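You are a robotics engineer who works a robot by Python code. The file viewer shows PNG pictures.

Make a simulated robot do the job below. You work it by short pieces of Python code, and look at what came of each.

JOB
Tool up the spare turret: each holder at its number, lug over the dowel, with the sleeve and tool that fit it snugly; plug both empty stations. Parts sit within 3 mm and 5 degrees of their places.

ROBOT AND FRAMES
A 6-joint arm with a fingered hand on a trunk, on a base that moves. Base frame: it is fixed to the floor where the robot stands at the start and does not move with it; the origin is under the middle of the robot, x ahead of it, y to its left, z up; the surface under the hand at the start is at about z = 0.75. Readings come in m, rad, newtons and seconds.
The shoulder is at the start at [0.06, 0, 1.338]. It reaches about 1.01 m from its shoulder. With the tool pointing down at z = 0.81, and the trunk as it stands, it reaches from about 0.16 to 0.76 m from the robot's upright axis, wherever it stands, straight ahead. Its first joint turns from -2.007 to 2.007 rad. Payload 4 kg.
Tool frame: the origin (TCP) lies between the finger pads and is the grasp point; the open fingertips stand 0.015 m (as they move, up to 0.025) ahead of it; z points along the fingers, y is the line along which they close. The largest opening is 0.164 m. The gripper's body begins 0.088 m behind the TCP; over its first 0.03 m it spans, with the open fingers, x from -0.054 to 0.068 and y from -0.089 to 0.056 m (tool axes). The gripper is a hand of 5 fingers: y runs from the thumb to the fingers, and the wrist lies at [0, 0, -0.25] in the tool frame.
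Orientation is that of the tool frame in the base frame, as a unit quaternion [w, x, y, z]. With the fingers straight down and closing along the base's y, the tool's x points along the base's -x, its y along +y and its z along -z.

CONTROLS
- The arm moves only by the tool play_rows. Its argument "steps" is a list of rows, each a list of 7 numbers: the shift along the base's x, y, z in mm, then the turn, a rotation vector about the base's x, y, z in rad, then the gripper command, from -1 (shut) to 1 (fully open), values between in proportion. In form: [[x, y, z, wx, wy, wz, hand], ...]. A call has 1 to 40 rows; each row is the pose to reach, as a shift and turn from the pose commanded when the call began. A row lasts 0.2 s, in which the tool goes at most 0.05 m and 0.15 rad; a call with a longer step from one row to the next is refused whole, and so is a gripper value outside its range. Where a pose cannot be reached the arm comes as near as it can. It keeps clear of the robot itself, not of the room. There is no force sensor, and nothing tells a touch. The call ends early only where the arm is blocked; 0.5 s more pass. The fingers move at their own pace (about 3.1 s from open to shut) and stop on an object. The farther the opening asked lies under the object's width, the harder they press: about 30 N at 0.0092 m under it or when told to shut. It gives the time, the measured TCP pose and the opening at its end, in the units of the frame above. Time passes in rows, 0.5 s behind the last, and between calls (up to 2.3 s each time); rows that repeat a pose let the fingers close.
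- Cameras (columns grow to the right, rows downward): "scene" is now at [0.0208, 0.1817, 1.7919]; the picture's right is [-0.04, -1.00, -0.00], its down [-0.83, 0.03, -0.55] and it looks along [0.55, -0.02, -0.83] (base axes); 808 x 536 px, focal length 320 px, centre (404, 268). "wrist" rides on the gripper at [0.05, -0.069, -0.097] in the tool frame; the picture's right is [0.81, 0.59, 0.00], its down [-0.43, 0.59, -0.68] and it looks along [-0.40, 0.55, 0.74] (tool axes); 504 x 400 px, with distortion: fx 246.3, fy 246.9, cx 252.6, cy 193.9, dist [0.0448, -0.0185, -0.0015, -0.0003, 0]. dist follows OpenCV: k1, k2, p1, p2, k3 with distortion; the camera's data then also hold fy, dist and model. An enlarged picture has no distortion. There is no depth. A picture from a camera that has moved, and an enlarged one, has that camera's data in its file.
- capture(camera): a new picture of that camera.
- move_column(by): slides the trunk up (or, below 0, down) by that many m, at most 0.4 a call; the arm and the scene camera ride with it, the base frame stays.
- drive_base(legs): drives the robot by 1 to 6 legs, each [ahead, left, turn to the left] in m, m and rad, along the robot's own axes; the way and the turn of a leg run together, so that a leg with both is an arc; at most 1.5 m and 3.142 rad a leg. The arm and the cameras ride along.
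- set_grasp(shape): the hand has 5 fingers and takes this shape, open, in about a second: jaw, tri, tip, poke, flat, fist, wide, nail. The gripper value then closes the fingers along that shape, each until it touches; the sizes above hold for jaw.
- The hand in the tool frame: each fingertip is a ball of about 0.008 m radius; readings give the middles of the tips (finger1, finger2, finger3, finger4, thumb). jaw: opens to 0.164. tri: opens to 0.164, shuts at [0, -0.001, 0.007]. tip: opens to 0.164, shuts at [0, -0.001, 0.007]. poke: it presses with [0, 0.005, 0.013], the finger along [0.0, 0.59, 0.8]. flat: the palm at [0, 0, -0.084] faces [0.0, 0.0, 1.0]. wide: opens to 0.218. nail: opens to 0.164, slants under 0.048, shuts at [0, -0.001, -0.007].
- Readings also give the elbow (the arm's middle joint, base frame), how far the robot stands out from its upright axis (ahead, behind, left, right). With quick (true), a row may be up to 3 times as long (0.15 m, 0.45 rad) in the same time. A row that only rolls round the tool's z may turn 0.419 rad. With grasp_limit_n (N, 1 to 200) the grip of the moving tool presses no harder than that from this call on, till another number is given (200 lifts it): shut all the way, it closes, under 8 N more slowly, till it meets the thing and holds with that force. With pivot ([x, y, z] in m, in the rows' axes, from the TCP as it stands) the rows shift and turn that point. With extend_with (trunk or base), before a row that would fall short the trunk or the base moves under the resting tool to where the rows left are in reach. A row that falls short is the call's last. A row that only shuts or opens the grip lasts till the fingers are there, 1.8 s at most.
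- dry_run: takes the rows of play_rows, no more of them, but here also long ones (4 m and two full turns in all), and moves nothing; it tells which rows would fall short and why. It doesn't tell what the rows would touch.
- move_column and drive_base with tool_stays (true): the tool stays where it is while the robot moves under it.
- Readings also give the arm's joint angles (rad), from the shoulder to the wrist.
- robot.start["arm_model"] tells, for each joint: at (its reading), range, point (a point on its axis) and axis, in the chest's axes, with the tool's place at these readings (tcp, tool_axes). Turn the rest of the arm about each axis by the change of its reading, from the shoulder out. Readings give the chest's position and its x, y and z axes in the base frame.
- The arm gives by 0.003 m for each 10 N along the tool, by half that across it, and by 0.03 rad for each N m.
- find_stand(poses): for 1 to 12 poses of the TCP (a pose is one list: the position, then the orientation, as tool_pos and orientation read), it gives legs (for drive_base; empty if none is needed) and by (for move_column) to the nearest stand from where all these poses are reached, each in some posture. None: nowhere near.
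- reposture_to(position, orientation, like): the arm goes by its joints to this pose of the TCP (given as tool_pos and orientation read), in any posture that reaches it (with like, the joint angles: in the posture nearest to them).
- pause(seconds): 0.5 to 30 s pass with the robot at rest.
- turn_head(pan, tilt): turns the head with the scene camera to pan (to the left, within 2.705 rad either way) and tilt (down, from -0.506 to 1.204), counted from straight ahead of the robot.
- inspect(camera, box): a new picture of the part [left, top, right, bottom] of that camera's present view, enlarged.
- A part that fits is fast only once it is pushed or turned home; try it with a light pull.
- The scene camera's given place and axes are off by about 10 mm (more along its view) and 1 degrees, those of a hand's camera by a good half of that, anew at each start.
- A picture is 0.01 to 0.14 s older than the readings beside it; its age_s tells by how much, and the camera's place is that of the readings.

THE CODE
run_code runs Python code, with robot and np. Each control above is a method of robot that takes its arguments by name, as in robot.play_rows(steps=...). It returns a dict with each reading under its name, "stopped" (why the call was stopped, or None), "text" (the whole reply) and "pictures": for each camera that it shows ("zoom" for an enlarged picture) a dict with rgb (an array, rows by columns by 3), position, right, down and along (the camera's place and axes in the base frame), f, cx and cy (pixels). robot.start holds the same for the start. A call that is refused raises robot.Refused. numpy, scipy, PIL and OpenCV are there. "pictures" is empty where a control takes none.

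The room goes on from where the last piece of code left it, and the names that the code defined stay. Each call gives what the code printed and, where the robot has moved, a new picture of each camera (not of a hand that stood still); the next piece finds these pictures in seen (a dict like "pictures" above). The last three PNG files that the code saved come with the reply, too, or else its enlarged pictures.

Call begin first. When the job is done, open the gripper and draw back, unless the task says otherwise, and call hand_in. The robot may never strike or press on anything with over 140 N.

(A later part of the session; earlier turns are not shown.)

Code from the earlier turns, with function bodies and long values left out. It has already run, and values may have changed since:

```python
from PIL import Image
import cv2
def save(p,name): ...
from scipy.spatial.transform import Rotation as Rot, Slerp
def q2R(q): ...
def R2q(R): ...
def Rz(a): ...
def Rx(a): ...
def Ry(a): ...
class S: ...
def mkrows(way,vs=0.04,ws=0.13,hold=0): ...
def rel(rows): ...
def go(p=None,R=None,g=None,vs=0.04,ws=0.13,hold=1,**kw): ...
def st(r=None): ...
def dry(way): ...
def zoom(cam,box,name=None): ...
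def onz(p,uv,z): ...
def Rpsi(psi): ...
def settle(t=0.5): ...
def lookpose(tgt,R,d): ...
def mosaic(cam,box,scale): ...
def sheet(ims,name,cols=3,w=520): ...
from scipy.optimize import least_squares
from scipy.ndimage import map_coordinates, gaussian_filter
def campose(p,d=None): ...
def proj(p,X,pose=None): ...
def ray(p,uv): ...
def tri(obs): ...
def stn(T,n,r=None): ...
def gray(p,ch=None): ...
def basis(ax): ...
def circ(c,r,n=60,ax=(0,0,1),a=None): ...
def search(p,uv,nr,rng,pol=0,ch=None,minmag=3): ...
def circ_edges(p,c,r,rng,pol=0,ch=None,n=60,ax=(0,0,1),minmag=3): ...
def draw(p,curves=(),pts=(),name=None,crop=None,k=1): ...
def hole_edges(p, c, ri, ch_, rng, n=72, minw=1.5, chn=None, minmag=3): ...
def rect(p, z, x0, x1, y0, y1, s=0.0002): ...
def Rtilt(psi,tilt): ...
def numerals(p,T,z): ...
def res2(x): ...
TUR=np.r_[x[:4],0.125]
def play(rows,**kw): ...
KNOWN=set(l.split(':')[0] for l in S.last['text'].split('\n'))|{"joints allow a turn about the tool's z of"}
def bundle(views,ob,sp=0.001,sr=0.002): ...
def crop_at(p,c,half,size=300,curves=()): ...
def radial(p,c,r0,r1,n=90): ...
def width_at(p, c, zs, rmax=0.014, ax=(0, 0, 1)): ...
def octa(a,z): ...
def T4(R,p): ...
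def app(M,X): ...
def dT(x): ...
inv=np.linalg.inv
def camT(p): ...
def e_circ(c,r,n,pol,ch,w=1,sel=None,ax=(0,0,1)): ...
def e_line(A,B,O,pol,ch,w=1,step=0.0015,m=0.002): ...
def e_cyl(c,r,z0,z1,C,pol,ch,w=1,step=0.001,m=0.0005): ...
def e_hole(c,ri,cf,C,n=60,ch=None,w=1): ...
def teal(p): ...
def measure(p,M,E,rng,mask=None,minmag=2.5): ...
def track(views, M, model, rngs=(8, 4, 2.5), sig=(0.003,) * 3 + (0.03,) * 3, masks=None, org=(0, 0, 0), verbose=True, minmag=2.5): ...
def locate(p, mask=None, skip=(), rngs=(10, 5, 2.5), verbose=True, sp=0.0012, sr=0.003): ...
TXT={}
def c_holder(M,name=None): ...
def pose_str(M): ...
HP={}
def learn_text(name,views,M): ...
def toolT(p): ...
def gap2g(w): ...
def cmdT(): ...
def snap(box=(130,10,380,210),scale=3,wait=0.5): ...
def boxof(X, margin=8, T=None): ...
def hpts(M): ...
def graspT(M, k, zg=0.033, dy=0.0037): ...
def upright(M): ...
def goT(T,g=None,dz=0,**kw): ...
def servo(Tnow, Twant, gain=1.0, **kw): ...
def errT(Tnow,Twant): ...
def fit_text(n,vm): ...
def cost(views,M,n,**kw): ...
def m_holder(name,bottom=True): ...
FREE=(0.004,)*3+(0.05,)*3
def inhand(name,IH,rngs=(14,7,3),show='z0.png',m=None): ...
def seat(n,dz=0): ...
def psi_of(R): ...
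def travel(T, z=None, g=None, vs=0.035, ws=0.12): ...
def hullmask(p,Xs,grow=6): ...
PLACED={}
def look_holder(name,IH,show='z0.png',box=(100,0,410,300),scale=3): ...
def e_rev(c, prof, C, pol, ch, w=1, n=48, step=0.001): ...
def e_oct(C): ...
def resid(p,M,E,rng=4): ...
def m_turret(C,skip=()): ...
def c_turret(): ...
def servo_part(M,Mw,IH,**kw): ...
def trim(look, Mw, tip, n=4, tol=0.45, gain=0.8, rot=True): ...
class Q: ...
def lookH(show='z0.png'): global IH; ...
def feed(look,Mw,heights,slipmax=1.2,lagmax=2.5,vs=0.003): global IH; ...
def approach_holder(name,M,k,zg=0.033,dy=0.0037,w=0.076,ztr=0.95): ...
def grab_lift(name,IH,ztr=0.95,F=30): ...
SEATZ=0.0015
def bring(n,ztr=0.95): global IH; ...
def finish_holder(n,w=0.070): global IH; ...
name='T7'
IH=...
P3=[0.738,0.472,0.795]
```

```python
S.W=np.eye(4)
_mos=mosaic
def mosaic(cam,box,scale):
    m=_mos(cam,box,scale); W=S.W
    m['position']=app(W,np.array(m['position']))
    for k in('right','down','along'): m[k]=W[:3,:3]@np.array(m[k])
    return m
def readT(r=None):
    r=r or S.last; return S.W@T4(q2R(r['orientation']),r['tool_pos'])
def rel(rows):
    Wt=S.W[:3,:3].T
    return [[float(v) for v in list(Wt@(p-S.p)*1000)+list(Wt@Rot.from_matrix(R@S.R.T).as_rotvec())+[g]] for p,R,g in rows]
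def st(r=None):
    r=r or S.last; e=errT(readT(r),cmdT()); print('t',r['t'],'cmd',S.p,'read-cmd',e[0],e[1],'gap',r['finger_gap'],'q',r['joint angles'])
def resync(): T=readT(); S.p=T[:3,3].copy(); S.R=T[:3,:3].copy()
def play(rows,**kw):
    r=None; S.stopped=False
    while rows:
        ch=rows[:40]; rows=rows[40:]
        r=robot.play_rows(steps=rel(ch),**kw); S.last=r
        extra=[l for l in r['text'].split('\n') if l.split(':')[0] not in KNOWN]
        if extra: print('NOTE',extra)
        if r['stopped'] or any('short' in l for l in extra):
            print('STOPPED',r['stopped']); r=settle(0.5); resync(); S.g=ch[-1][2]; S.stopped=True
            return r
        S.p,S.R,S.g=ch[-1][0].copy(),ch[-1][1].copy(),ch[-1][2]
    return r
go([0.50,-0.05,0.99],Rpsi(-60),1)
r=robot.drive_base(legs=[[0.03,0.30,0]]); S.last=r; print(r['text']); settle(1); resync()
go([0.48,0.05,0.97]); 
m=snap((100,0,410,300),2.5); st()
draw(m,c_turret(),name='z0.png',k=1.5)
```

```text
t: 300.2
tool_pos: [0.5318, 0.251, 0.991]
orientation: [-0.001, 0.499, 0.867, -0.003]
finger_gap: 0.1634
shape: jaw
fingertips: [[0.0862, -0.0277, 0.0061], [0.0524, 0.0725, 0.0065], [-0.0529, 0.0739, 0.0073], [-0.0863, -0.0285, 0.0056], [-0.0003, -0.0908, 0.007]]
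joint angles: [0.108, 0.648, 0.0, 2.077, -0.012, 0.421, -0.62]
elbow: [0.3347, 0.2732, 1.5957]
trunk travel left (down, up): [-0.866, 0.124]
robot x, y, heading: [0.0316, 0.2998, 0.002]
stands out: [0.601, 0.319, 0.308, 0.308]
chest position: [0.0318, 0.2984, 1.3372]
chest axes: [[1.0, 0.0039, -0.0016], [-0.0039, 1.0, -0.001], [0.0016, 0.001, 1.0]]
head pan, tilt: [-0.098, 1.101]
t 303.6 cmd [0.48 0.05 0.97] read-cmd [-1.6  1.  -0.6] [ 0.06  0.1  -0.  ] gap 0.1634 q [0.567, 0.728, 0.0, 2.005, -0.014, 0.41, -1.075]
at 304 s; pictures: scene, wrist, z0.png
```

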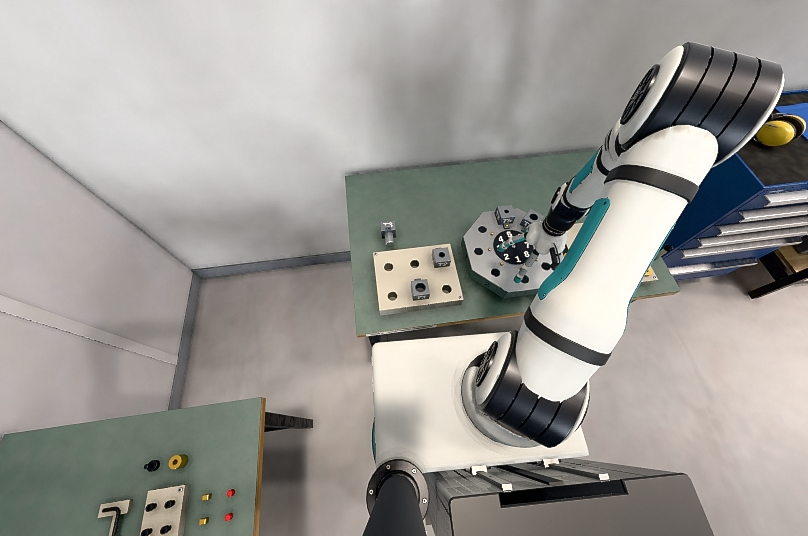

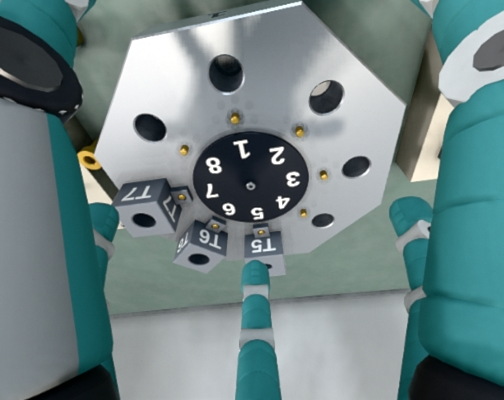

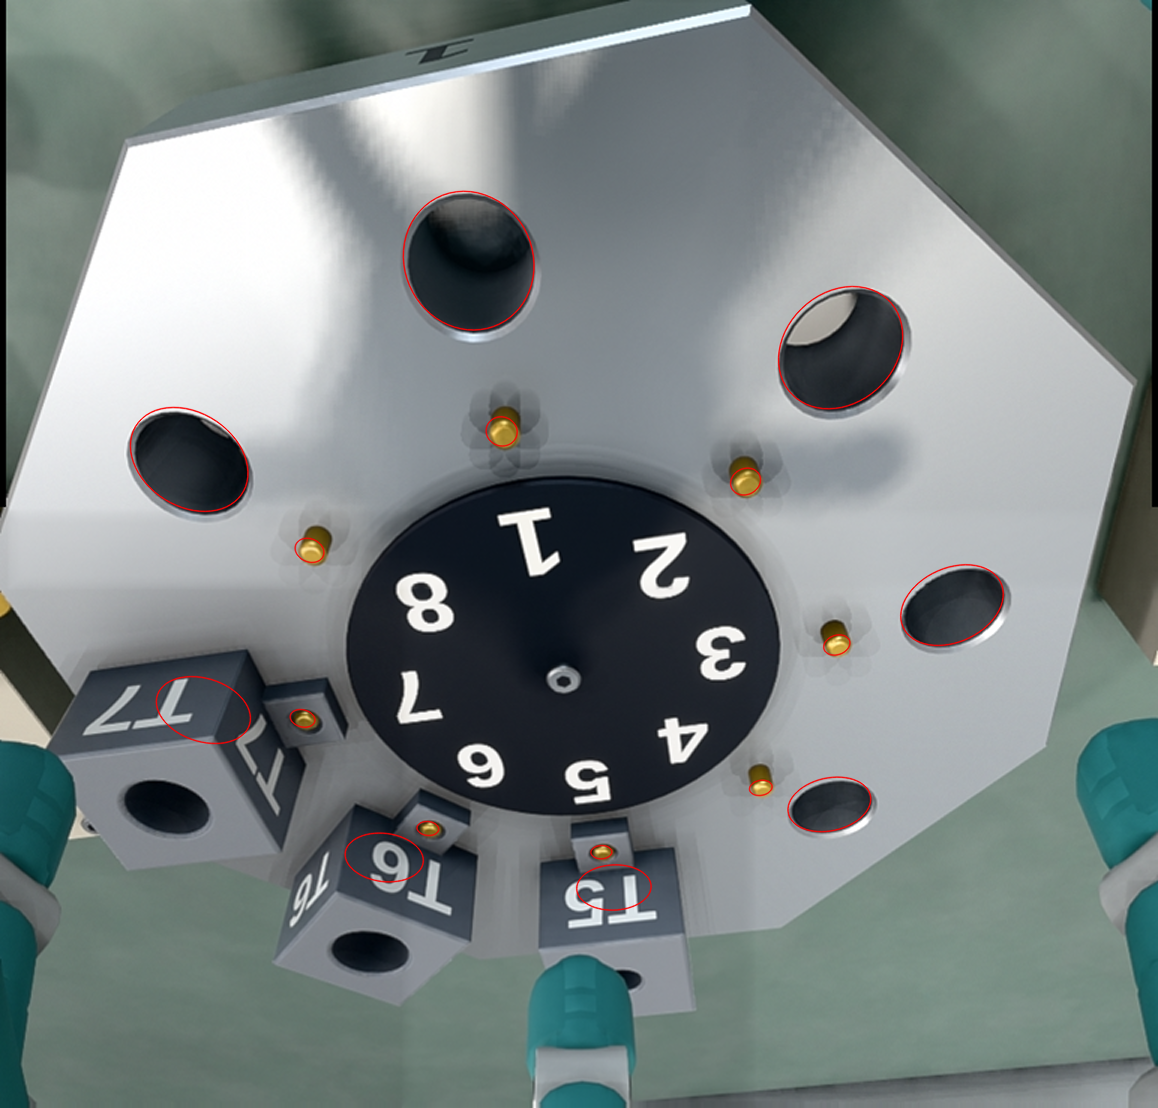

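```python
print(locate(m,hullmask(m,[hpts(M) for M in PLACED.values()]),skip=[5,6,7]))
r=robot.move_column(by=-0.06); S.last=r; settle(1); resync(); st()
go([0.48,0.05,0.97])
robot.set_grasp(shape='tri'); S.g=1
M3=T4(np.array([[0,0,1],[0,-1,0],[1,0,0]],float),[0.717,0.471,0.774])
v3=[]
travel(T4(Rpsi(-10),[0.66,0.38,0.90]),z=0.95); go([0.66,0.38,0.91]); v3.append(snap(boxof(hpts(M3),35),3))
travel(T4(Rpsi(-178),[0.745,0.50,0.90]),z=0.91); st(); v3.append(snap(boxof(hpts(M3),35),3))
sheet([draw(p,c_holder(M3,'T3')) for p in v3],'z0.png',2,800)
```

```text
fit n 933 inl 849 med 0.22 d [ 0.6   0.44 -0.29] [-0.02 -0.08  0.08] sd [0.21 0.32 0.28] [0.06 0.06 0.04]
[-0.0006 -0.0004  0.0003  0.0003  0.0014 -0.0014]
t 305.9 cmd [0.478  0.0505 0.9091] read-cmd [0. 0. 0.] [0. 0. 0.] gap 0.1634 q [0.567, 0.731, 0.0, 2.004, -0.014, 0.408, -1.075]
t 318.1 cmd [0.745 0.5   0.91 ] read-cmd [ 0.7  2.2 -0.7] [-0.24  0.34 -0.4 ] gap 0.1634 q [-0.297, 1.182, 0.0, 1.045, -0.002, 0.92, 1.843]
at 319 s; pictures: scene, wrist, z0.png
```

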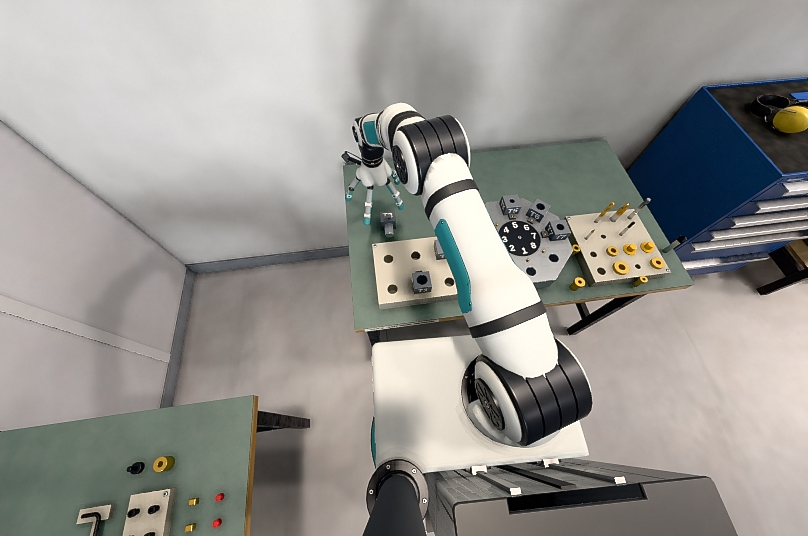

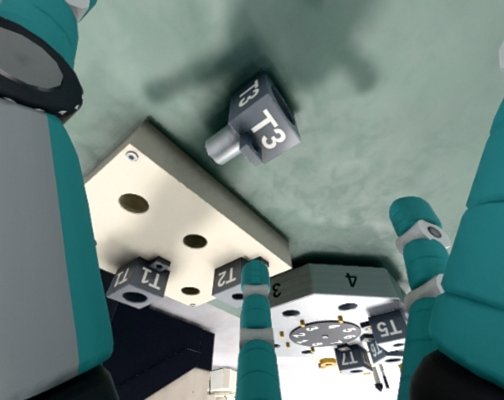

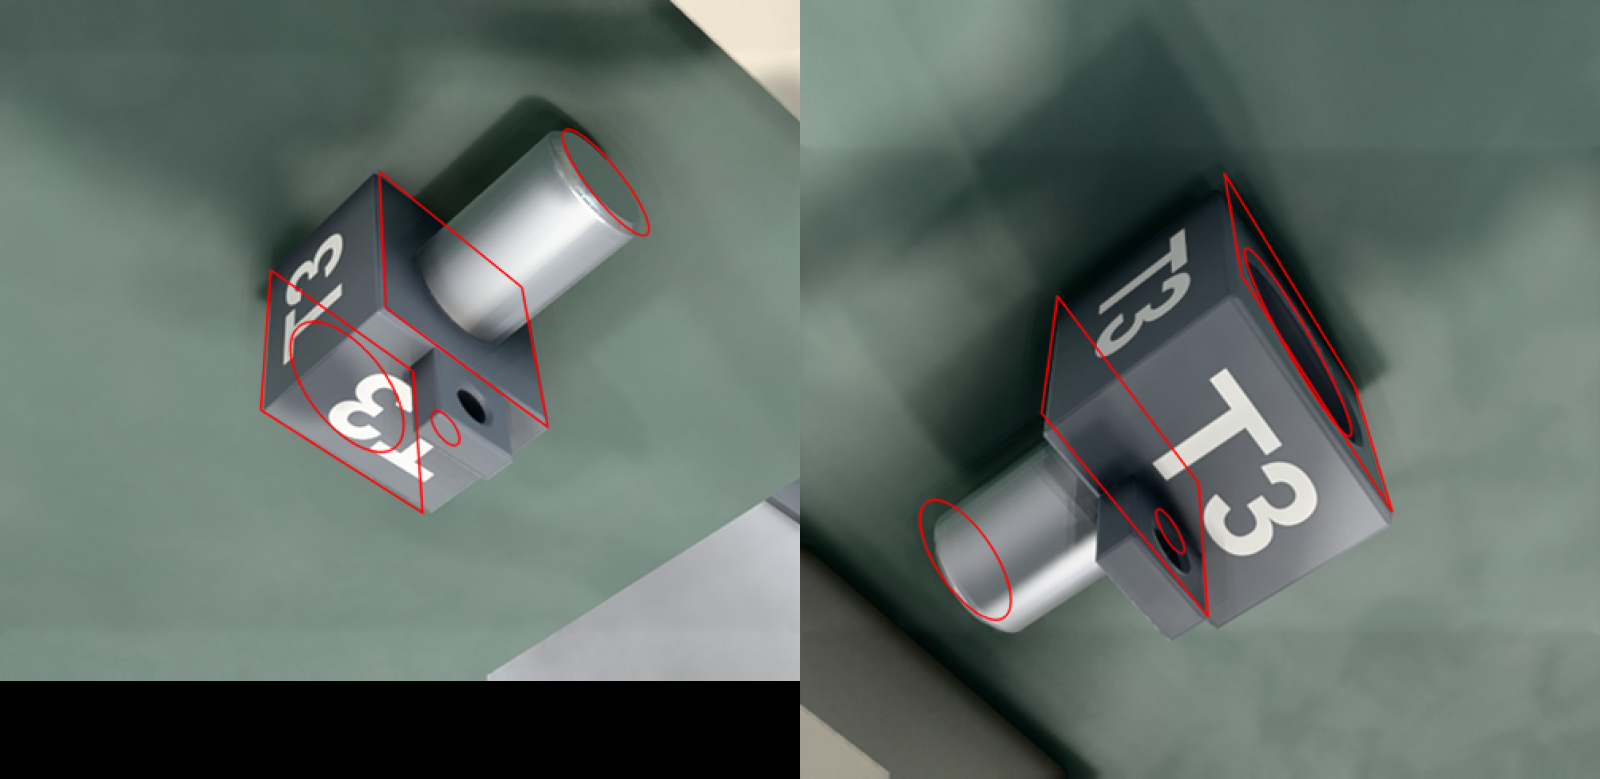

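```python
X,O=TXT['T6']; t=X[:,1]<-0.001; TXT['T3']=(X[t],O[t])
Ms=[]
for p in v3:
    Mv=track(p,M3,m_holder('T3'),(14,8,4,3),sig=(0.003,)*3+(0.03,0.003,0.003),org=(0,0,0.02)); Ms.append(Mv); print(Mv[:3])
def learn_face(p,M,k):
    ys=np.arange(-0.024,0.024,0.0001);zs=np.arange(0.038,0.0105,-0.0001); Z,Y=np.meshgrid(zs,ys,indexing='ij')
    X=np.stack([np.full(Y.size,0.0274),Y.ravel(),Z.ravel()],1)
    uv=proj(p,app(M,X@Rz(90*k).T)); im=map_coordinates(gray(p),[uv[:,1],uv[:,0]],order=1).reshape(Y.shape)
    d=im-cv2.morphologyEx(im,cv2.MORPH_OPEN,np.ones((71,71))); bw=(d>np.percentile(d,90)*0.5).astype(np.uint8)
    cs,_=cv2.findContours(bw,cv2.RETR_LIST,cv2.CHAIN_APPROX_NONE); gi,gj=np.gradient(gaussian_filter(d,3)); P=[];O=[]
    for c in cs:
        if len(c)<300: continue
        for j,i in c[::10,0]:
            n=np.array([0,-gj[i,j],gi[i,j]]);n/=np.linalg.norm(n); P.append(np.array([0.0274,ys[j],zs[i]])+n*5e-5);O.append(n)
    return np.array(P),np.array(O),np.dstack([im,im,np.maximum(im,bw*255)]).astype(np.uint8)
X,O,im=learn_face(v3[1],Ms[1],0); Image.fromarray(im).save('z1.png'); t=X[X[:,1]<-0.001]; print(t.min(0),t.max(0))
TXT['T3']=(X+[0,-0.0174-t[:,1].min(),0.0336-t[:,2].max()],O)
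M3=track(v3[1],Ms[1],m_holder('T3'),(4,3),sig=(0.003,)*3+(0.03,0.003,0.003),org=(0,0,0.02)); print(M3)
def level3(M):
    a=np.degrees(np.arctan2(M[1,2],M[0,2])); return T4(Rz(a)@np.array([[0,0,1],[0,-1,0],[1,0,0]],float),M[:3,3]),a
def grasp3a(M,lean=7,dy=0.006):
    M,a=level3(M); R=Rz(a)@Ry(lean)@Rpsi(-180)
    tipc=app(M,[0.011,0,0.020]); return T4(R,tipc-R[:,2]*0.007+R[:,1]*dy)
G=grasp3a(M3); print(G,app(G,[[0.112,-0.037,-0.011],[-0.112,-0.037,-0.011]]))
dry([(G[:3,3]+[0,0,0.06],G[:3,:3]),(G[:3,3],G[:3,:3])])
```

```text
fit n 315 inl 281 med 0.13 d [ 3.38  1.86 -2.1 ] [ 1.81  0.02 -0.07] sd [0.46 0.29 0.3 ] [0.38 0.16 0.16]
[[-0.0004  0.0315  0.9995  0.7149]
 [ 0.0013 -0.9995  0.0315  0.4685]
 [ 1.      0.0013  0.0004  0.7774]]
  fit n 396 inl 301 med 0.23 d [ 4.13  0.8  -0.68] [ 1.72 -0.05 -0.06] sd [0.42 0.17 0.1 ] [0.18 0.12 0.15]
[[ 0.0009  0.03    0.9996  0.7163]
 [ 0.001  -0.9996  0.03    0.4696]
 [ 1.      0.001  -0.0009  0.7782]]
[ 0.0274 -0.0174  0.0129] [ 0.0274 -0.0015  0.0335]
  fit n 573 inl 480 med 0.15 d [-0.04  0.07 -0.06] [ 0.08 -0.03 -0.04] sd [0.36 0.15 0.09] [0.15 0.11 0.14]
[[ 0.0014  0.0314  0.9995  0.7163]
 [ 0.0017 -0.9995  0.0314  0.4695]
 [ 1.      0.0017 -0.0014  0.7781]
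 [ 0.      0.      0.      1.    ]]
[[ 0.9921  0.0314 -0.1218  0.7373]
 [ 0.0312 -0.9995 -0.0038  0.4642]
 [-0.1219 -0.     -0.9925  0.7961]
 [ 0.      0.      0.      1.    ]] [[0.8486 0.5047 0.7933]
 [0.6264 0.4977 0.8206]]
every row is in reach
fingertips at the last pose, as now bent (base frame): [[0.849, 0.505, 0.793], [0.792, 0.395, 0.783], [0.686, 0.39, 0.795], [0.626, 0.499, 0.821], [0.734, 0.555, 0.789]]
at 319 s; pictures: scene, wrist, z1.png
```

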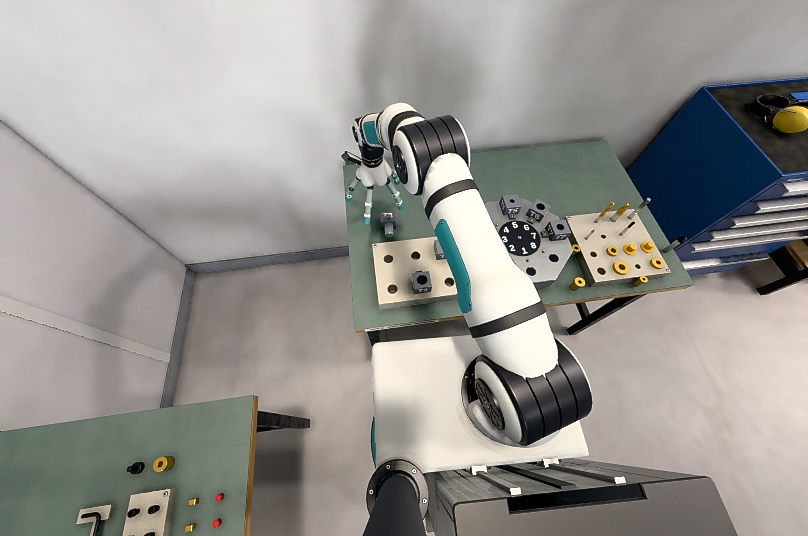

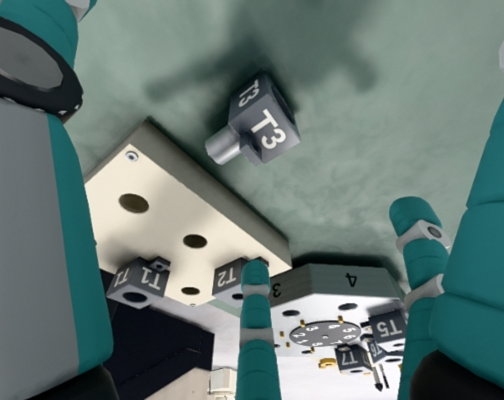

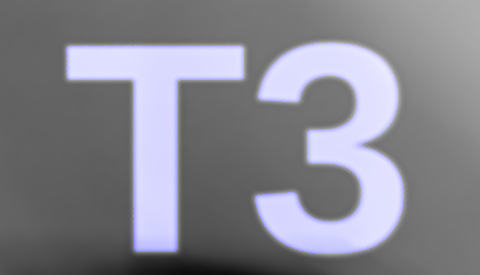

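```python
name='T3'; LY=(0.003,)*3+(0.02,0.003,0.003)
goT(G,gap2g(0.078),dz=0.055,vs=0.02); go(hold=4)
m=snap(boxof(hpts(M3),12),2.5); M3=track(m,M3,m_holder(name),(16,8,4,3),sig=LY,org=(0,0,0.02)); G=grasp3a(M3); print(errT(toolT(m),G))
servo(toolT(m),T4(G[:3,:3],G[:3,3]+[0,0,0.055])); go(S.p-[0,0,0.055],vs=0.01)
m=snap(boxof(hpts(M3),12),2.5); M3=track(m,M3,m_holder(name),(16,8,4,3),sig=LY,org=(0,0,0.02)); G=grasp3a(M3); print(errT(toolT(m),G)); st(); print(S.last['fingertips'])
draw(m,c_holder(M3,name),S.ms[0][1][S.inl],'z0.png',k=1.5); IH=inv(toolT(m))@M3
```

```text
fit n 449 inl 374 med 0.21 d [-0.67  0.56  0.9 ] [-0.16  0.1   0.1 ] sd [0.23 0.07 0.08] [0.14 0.1  0.11]
(array([-0.32,  3.15, 56.45]), array([-0.03,  0.2 ,  0.14]))
  fit n 416 inl 368 med 0.17 d [-1.71  0.6  -0.92] [0.1  0.04 0.17] sd [0.11 0.07 0.06] [0.12 0.08 0.11]
(array([ 0.75,  0.21, -0.54]), array([-0.01,  0.23,  0.05]))
t 324.5 cmd [0.7376 0.461  0.7946] read-cmd [-0.52  1.6   0.38] [-0.04  0.31  0.18] gap 0.0777 q [-0.234, 1.508, 0.0, 0.726, 0.03, 1.028, 1.759]
[[0.1129, -0.0368, -0.0109], [0.0283, 0.0379, 0.0066], [-0.0283, 0.0371, 0.0064], [-0.1134, -0.0374, -0.0111], [-0.0001, -0.0467, 0.0076]]
at 324 s; pictures: scene, wrist, z0.png
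```

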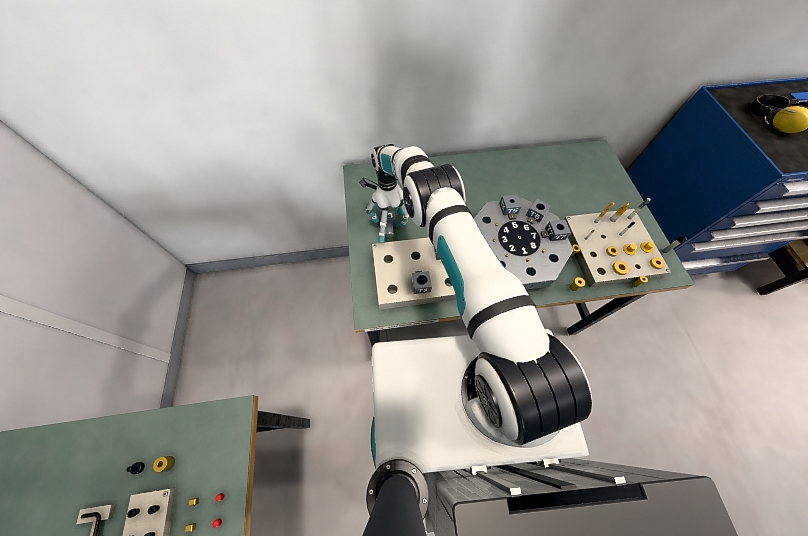

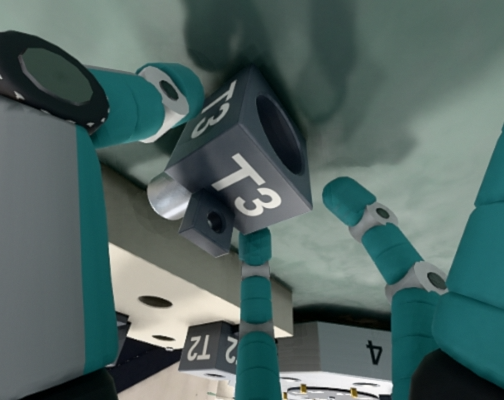

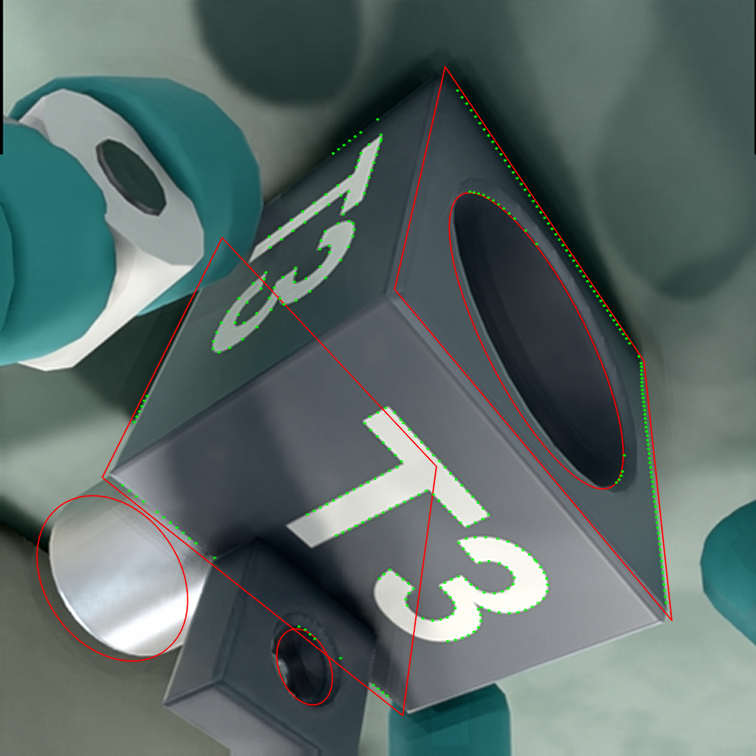

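```python
IH0=IH; go(g=-1,hold=2,grasp_limit_n=35); print(S.last['finger_gap'],S.last['fingertips'])
IH,m=inhand(name,IH,(24,12,6,3),show=None); print(errT(IH,IH0))
go(S.p+[0,0,0.015],vs=0.004); print(S.last['finger_gap'],S.last['fingertips'])
IH,m=inhand(name,IH,(24,12,6,3)); print(errT(IH,IH0)); print(toolT(m)@IH)
```

```text
0.0553 [[0.0968, -0.0311, 0.0019], [0.0141, 0.025, 0.0053], [-0.0149, 0.0252, 0.0056], [-0.0959, -0.0326, 0.0031], [0.0001, -0.038, 0.0061]]
  fit n 364 inl 317 med 0.22 d [ 0.51 -0.72  0.12] [-0.11  0.08  0.21] sd [0.12 0.07 0.07] [0.13 0.09 0.12]
 held p [716.24 468.47 775.81] tilt(x,y) [57.27  1.66] yaw -114.44
(array([ 0.06, -0.77, -0.48]), array([0.23, 0.08, 0.08]))
0.0549 [[0.0888, -0.0284, 0.0049], [0.0153, 0.0229, 0.0065], [-0.015, 0.0249, 0.0059], [-0.0893, -0.0287, 0.0053], [0.0009, -0.039, 0.0053]]
  fit n 333 inl 295 med 0.23 d [-0.24 -0.86  0.41] [ 0.11  1.78 -0.02] sd [0.12 0.07 0.07] [0.14 0.1  0.12]
 held p [716.55 469.34 792.66] tilt(x,y) [57.23  1.64] yaw -173.78
(array([ 0.63, -1.58,  0.62]), array([ 0.19,  1.86, -0.02]))
[[-0.0387  0.0288  0.9988  0.7166]
 [-0.0042 -0.9996  0.0287  0.4693]
 [ 0.9992 -0.0031  0.0388  0.7927]
 [ 0.      0.      0.      1.    ]]
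at 330 s; pictures: scene, wrist, z0.png
```

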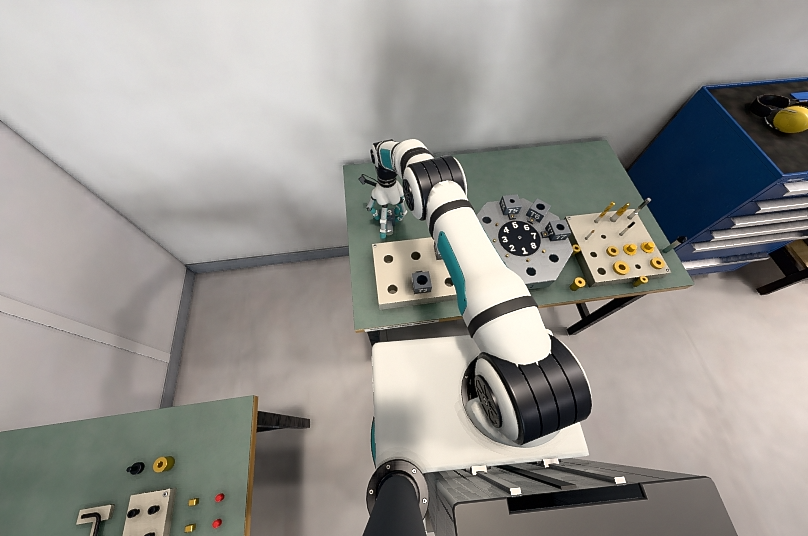

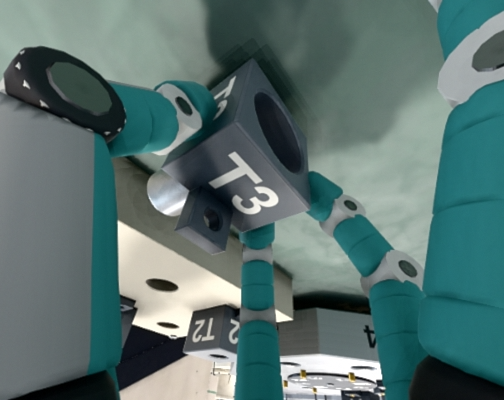

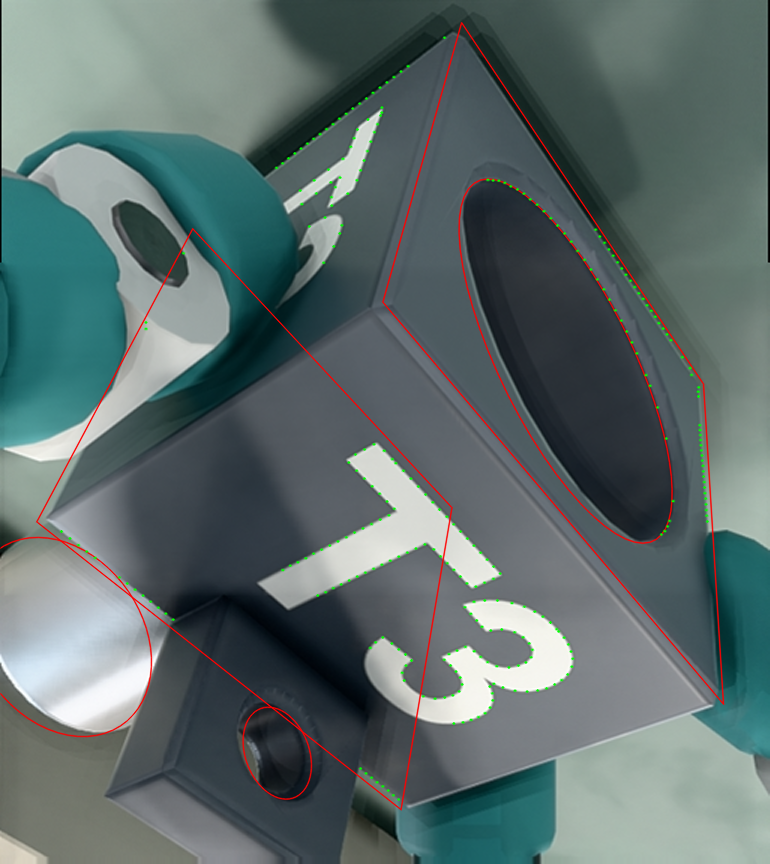

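```python
aC=np.degrees(TUR[3])-22.5
LIE=T4(Rz(aC)@np.array([[0,0,1],[0,-1,0],[1,0,0]],float),np.r_[TUR[:2]+0.128*np.array([np.cos(np.radians(aC)),np.sin(np.radians(aC))]),TUR[2]+0.028])
go(S.p+[0,0,0.06],vs=0.012); go([0.70,0.44,0.94],vs=0.02)
Tt=T4(np.eye(3),[0,0,0.03])@LIE@inv(IH); print(Tt)
travel(Tt,z=0.94,vs=0.025,ws=0.09); goT(Tt,vs=0.012)
IH,M,m=lookH(); st(); print(errT(M,LIE),errT(IH,IH0))
```

```text
[[-0.9327  0.3268  0.1524  0.4576]
 [ 0.3236  0.9451 -0.046   0.0923]
 [-0.159   0.0064 -0.9873  0.8997]
 [ 0.      0.      0.      1.    ]]
t 342.2 cmd [0.4576 0.0923 0.8997] read-cmd [ 1.15 -0.79 -1.91] [ 0.05  0.13 -0.18] gap 0.0555 q [0.536, 0.672, 0.0, 2.234, 0.424, 0.091, -2.185]
(array([ 1.66, -0.4 , 25.68]), array([ 0.78,  3.63, -0.1 ])) (array([ 0.31, -1.59,  4.94]), array([ 0.62,  5.41, -0.15]))
at 342 s; pictures: scene, wrist, z0.png
```

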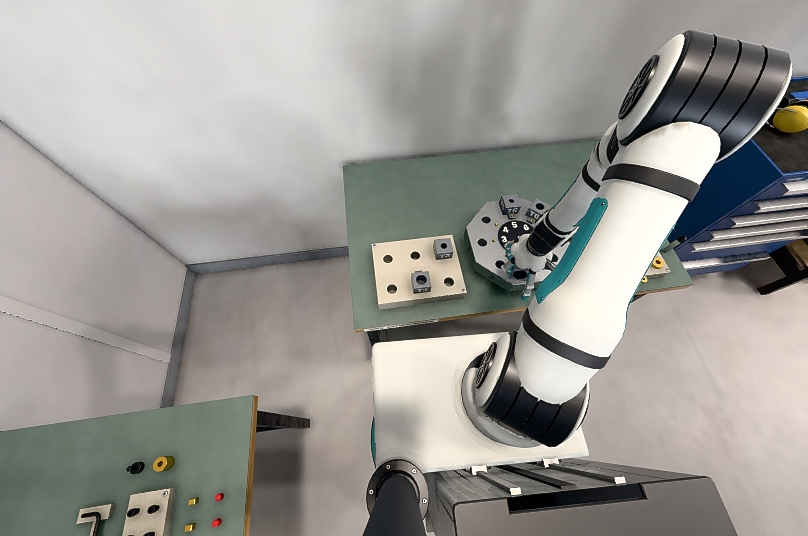

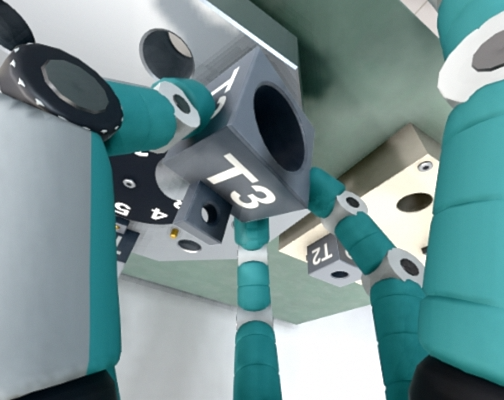

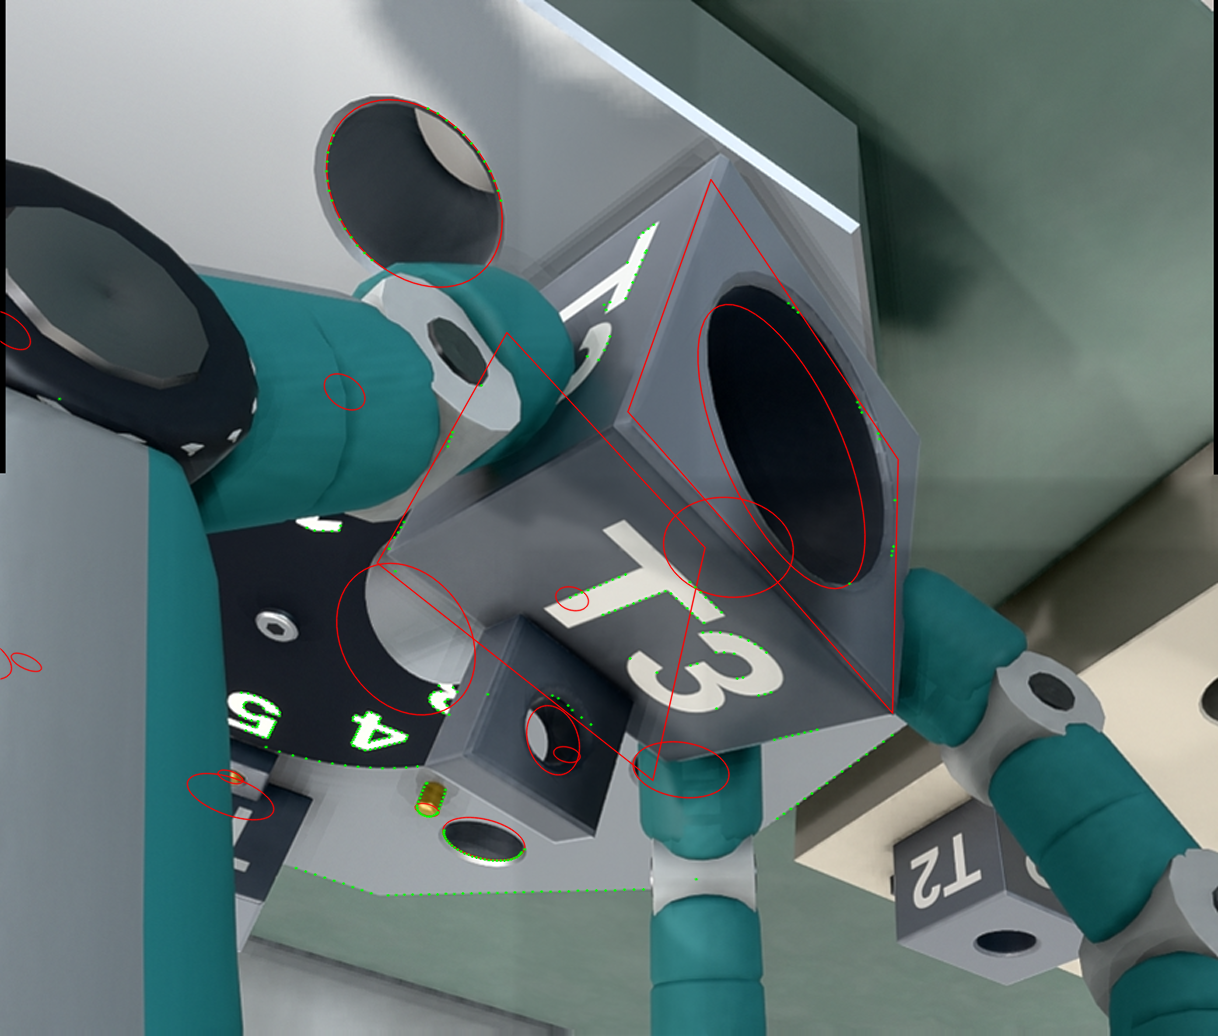

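```python
def multi(m,IH,name,angs=(0,4,8,12,16,-4),piv=(0,0,0.007)):
    T=toolT(m); best=None
    for a in angs:
        D=T4(np.eye(3),piv)@T4(Ry(a),[0,0,0])@T4(np.eye(3),-np.array(piv))
        M=track(m,T@D@IH,m_holder(name),(14,7,3),sig=(0.003,)*3+(0.05,)*3,org=(0,0,0.02),verbose=False)
        if best is None or S.inl.sum()>best[0]: best=(S.inl.sum(),M,S.ms[0][1][S.inl])
    print('  inliers',best[0]); S.pts=best[2]; return inv(T)@best[1],best[1]
IH,M=multi(m,IH0,name); print(errT(M,LIE),errT(IH,IH0),S.last['fingertips'])
draw(m,c_holder(M,name),S.pts,'z0.png',k=1.4)
```

```text
inliers 89
(array([ 4.25,  0.67, 27.58]), array([ 0.62, -0.43,  0.87])) (array([-2.06,  0.28,  3.4 ]), array([-0.69,  1.53, -0.96])) [[0.0888, -0.0284, 0.0049], [0.0184, 0.0231, 0.0064], [-0.0194, 0.0223, 0.0069], [-0.0893, -0.0287, 0.0053], [-0.0001, -0.0406, 0.0058]]
at 342 s; pictures: z0.png
```

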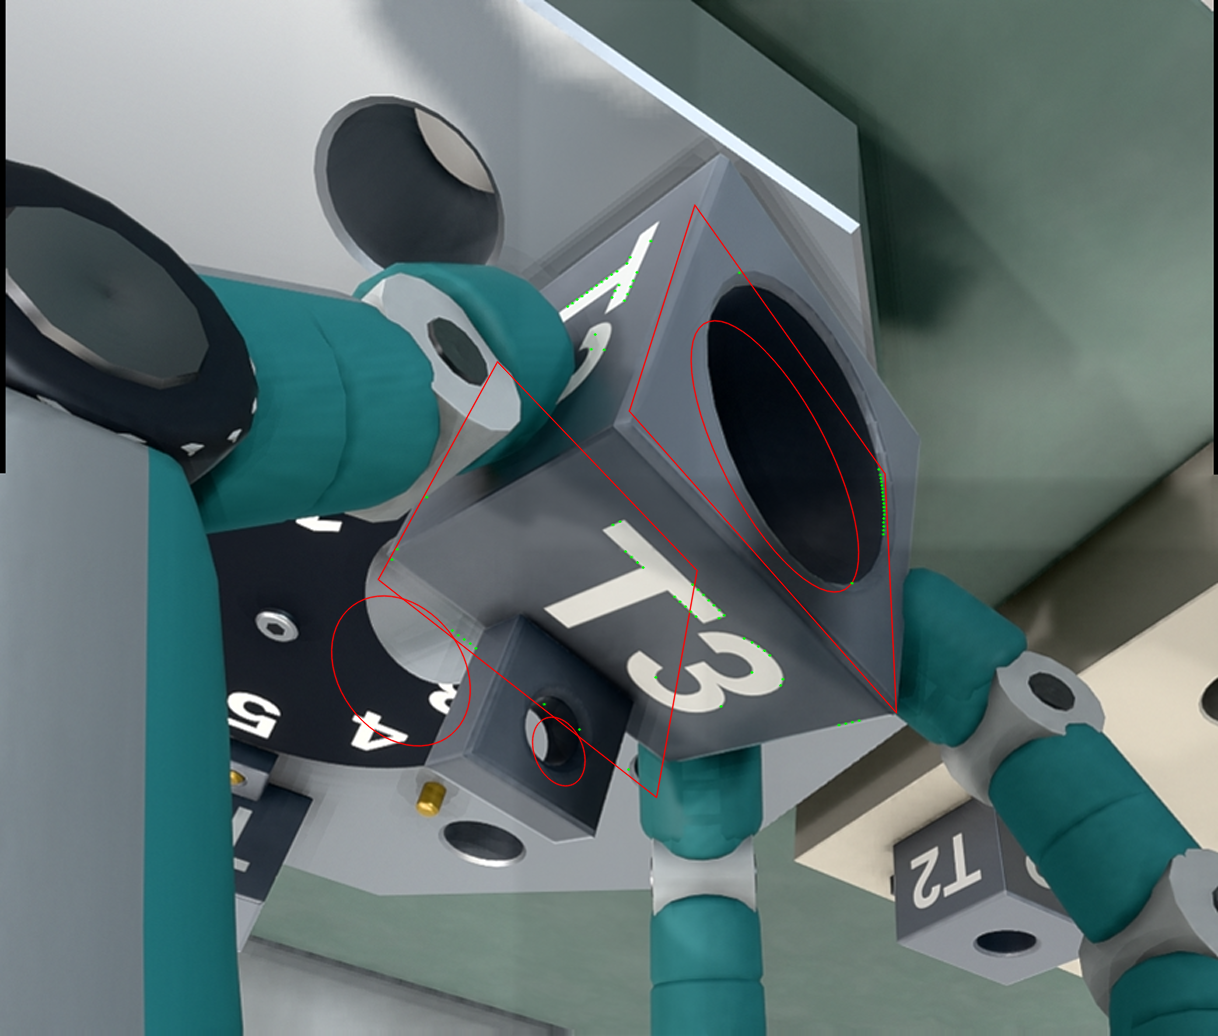

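```python
def pnp(m,M,X,uv):
    s=least_squares(lambda x:(proj(m,app(M@dT(x),X))-uv).ravel(),np.zeros(6),x_scale=0.01); print('pnp res',np.abs(s.fun).max()); return M@dT(s.x)
sy=np.sign(app(inv(M),campose(m)[0])[1]); a=0.0265
M=pnp(m,M,np.array([[a,sy*a,0.0415],[a,-sy*a,0.0415],[-a,sy*a,0.0415],[-a,-sy*a,0.0415],[a,sy*a,0.0005],[a,-sy*a,0.0005]]),np.array([(617,425),(895,713),(724,154),(920,438),(392,550),(672,760)])/1.4)
M=track(m,M,m_holder(name),(8,4,3),sig=FREE,org=(0,0,0.02)); IH=inv(toolT(m))@M; print(errT(M,LIE),errT(IH,IH0))
print('tips in holder frame',app(inv(IH),S.last['fingertips'])*1000)
draw(m,c_holder(M,name),S.ms[0][1][S.inl],'z0.png',k=1.4)
```

```text
pnp res 3.8377791929404452
  fit n 369 inl 338 med 0.25 d [ 0.43 -0.46  0.14] [-0.74 -0.48  0.22] sd [0.11 0.07 0.08] [0.14 0.11 0.12]
(array([-2.33, -0.29, 24.72]), array([0.63, 8.99, 0.89])) (array([ 4.21, -2.82,  5.29]), array([ 2.36, 10.42, -1.38]))
tips in holder frame [[-13.0801 -17.6979 105.3661]
 [  9.3539  31.8437  37.1532]
 [ 20.3131  30.0154   1.0106]
 [ 40.5847 -22.9293 -64.3766]
 [ 12.4575 -32.3148  20.5897]]
at 342 s; pictures: z0.png
```

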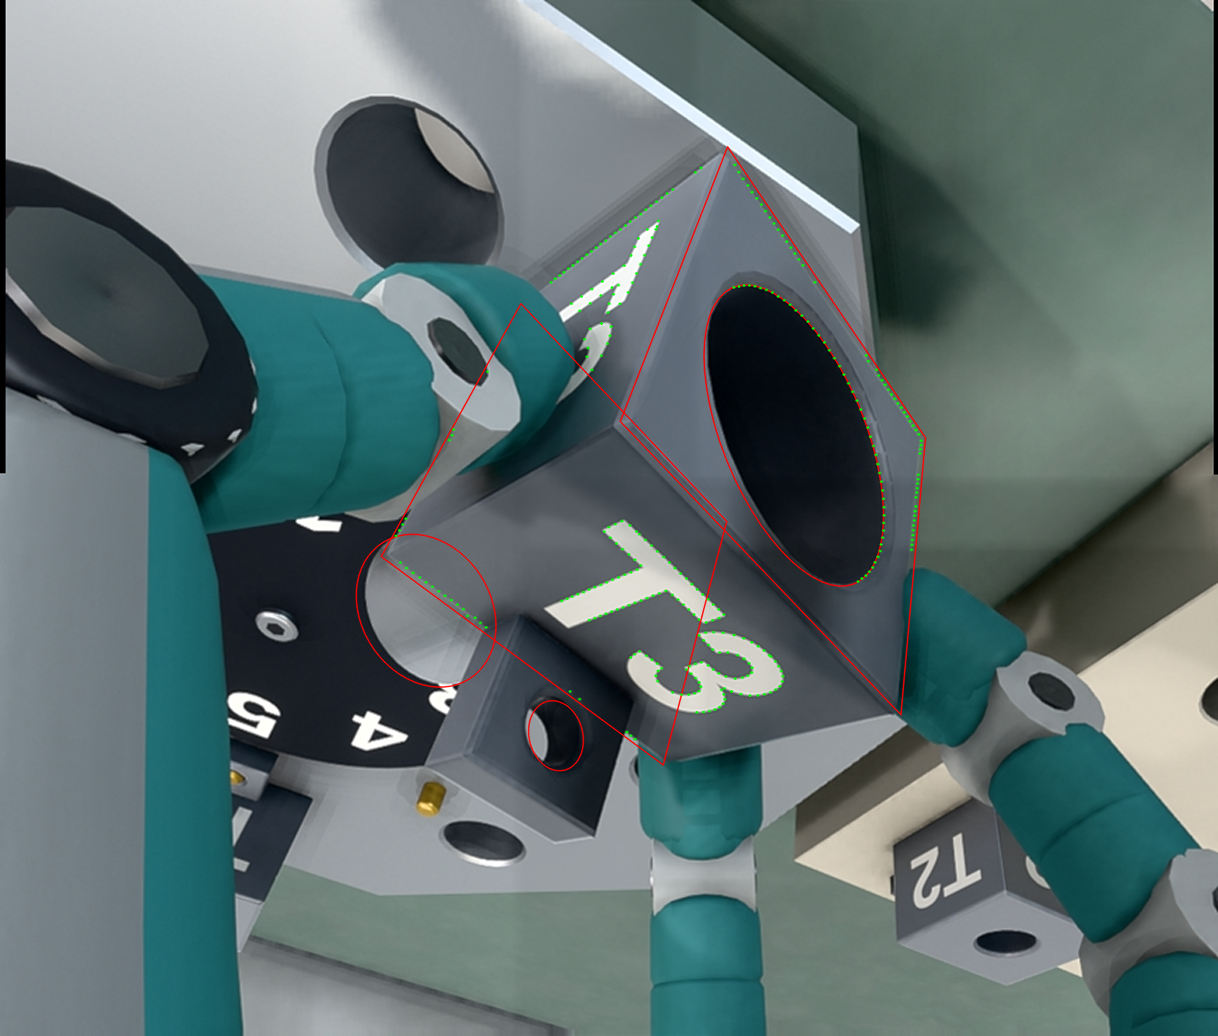

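```python
Tw=T4(np.eye(3),[0,0,0.006])@LIE@inv(IH); servo(toolT(m),Tw,vs=0.006,ws=0.05)
m=snap((50,0,400,300),2.5,0); IH,M=multi(m,IH,name,angs=(0,2,4)); locate(m,hullmask(m,[hpts(M)]+[hpts(v) for v in PLACED.values()]),skip=[5,6,7]); M=toolT(m)@IH; e=errT(M,LIE); print(e)
if len(S.pts)>250:
    go(S.p-[0,0,e[0][2]/1000+0.002],vs=0.003,hold=2)
    m=snap((50,0,400,300),2.5,0); IH,M=multi(m,IH,name,angs=(0,-2,2,-4)); locate(m,hullmask(m,[hpts(M)]+[hpts(v) for v in PLACED.values()]),skip=[5,6,7]); M=toolT(m)@IH; e=errT(M,LIE); print(e); st()
    if len(S.pts)>250 and abs(e[0][2])<2 and np.abs(e[1]).max()<4:
        go(g=gap2g(0.078),hold=3); go(S.p-S.R[:,2]*0.06,vs=0.012)
        m=snap((50,0,400,300),2.5); locate(m,hullmask(m,[hpts(M)]+[hpts(v) for v in PLACED.values()]),skip=[5,6,7])
        M=track(m,T4(LIE[:3,:3],M[:3,3]),m_holder(name),(16,8,4,3),sig=FREE,org=(0,0,0.02)); print('released',errT(M,LIE)); S.pts=S.ms[0][1][S.inl]
draw(m,c_holder(M,name),S.pts,'z0.png',k=1.4)
```

```text
NOTE ["out of reach, approached as far as the arm can: row 1 (row 1: the arm can't take that pose from this posture; short by 0.003 m and 0.017 rad)"]
STOPPED None
  inliers 343
  fit n 281 inl 266 med 0.25 d [ 1.22 -1.28  0.06] [ 0.08 -0.09  0.05] sd [0.19 0.34 0.42] [0.08 0.08 0.05]
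(array([-1.75,  0.02, 23.55]), array([0.49, 8.15, 0.9 ]))
  inliers 344
  fit n 311 inl 298 med 0.25 d [-1.24 -1.24 -0.6 ] [ 0.16 -0.04  0.04] sd [0.28 0.36 0.34] [0.09 0.06 0.06]
(array([-2.95,  0.4 ,  0.54]), array([1.01, 6.56, 1.12]))
t 346.2 cmd [0.459  0.092  0.8732] read-cmd [-1.7   1.3   1.65] [ 0.25  0.07 -0.09] gap 0.0557 q [0.541, 0.745, 0.0, 2.215, 1.262, 0.051, -3.03]
at 346 s; pictures: scene, wrist, z0.png
```

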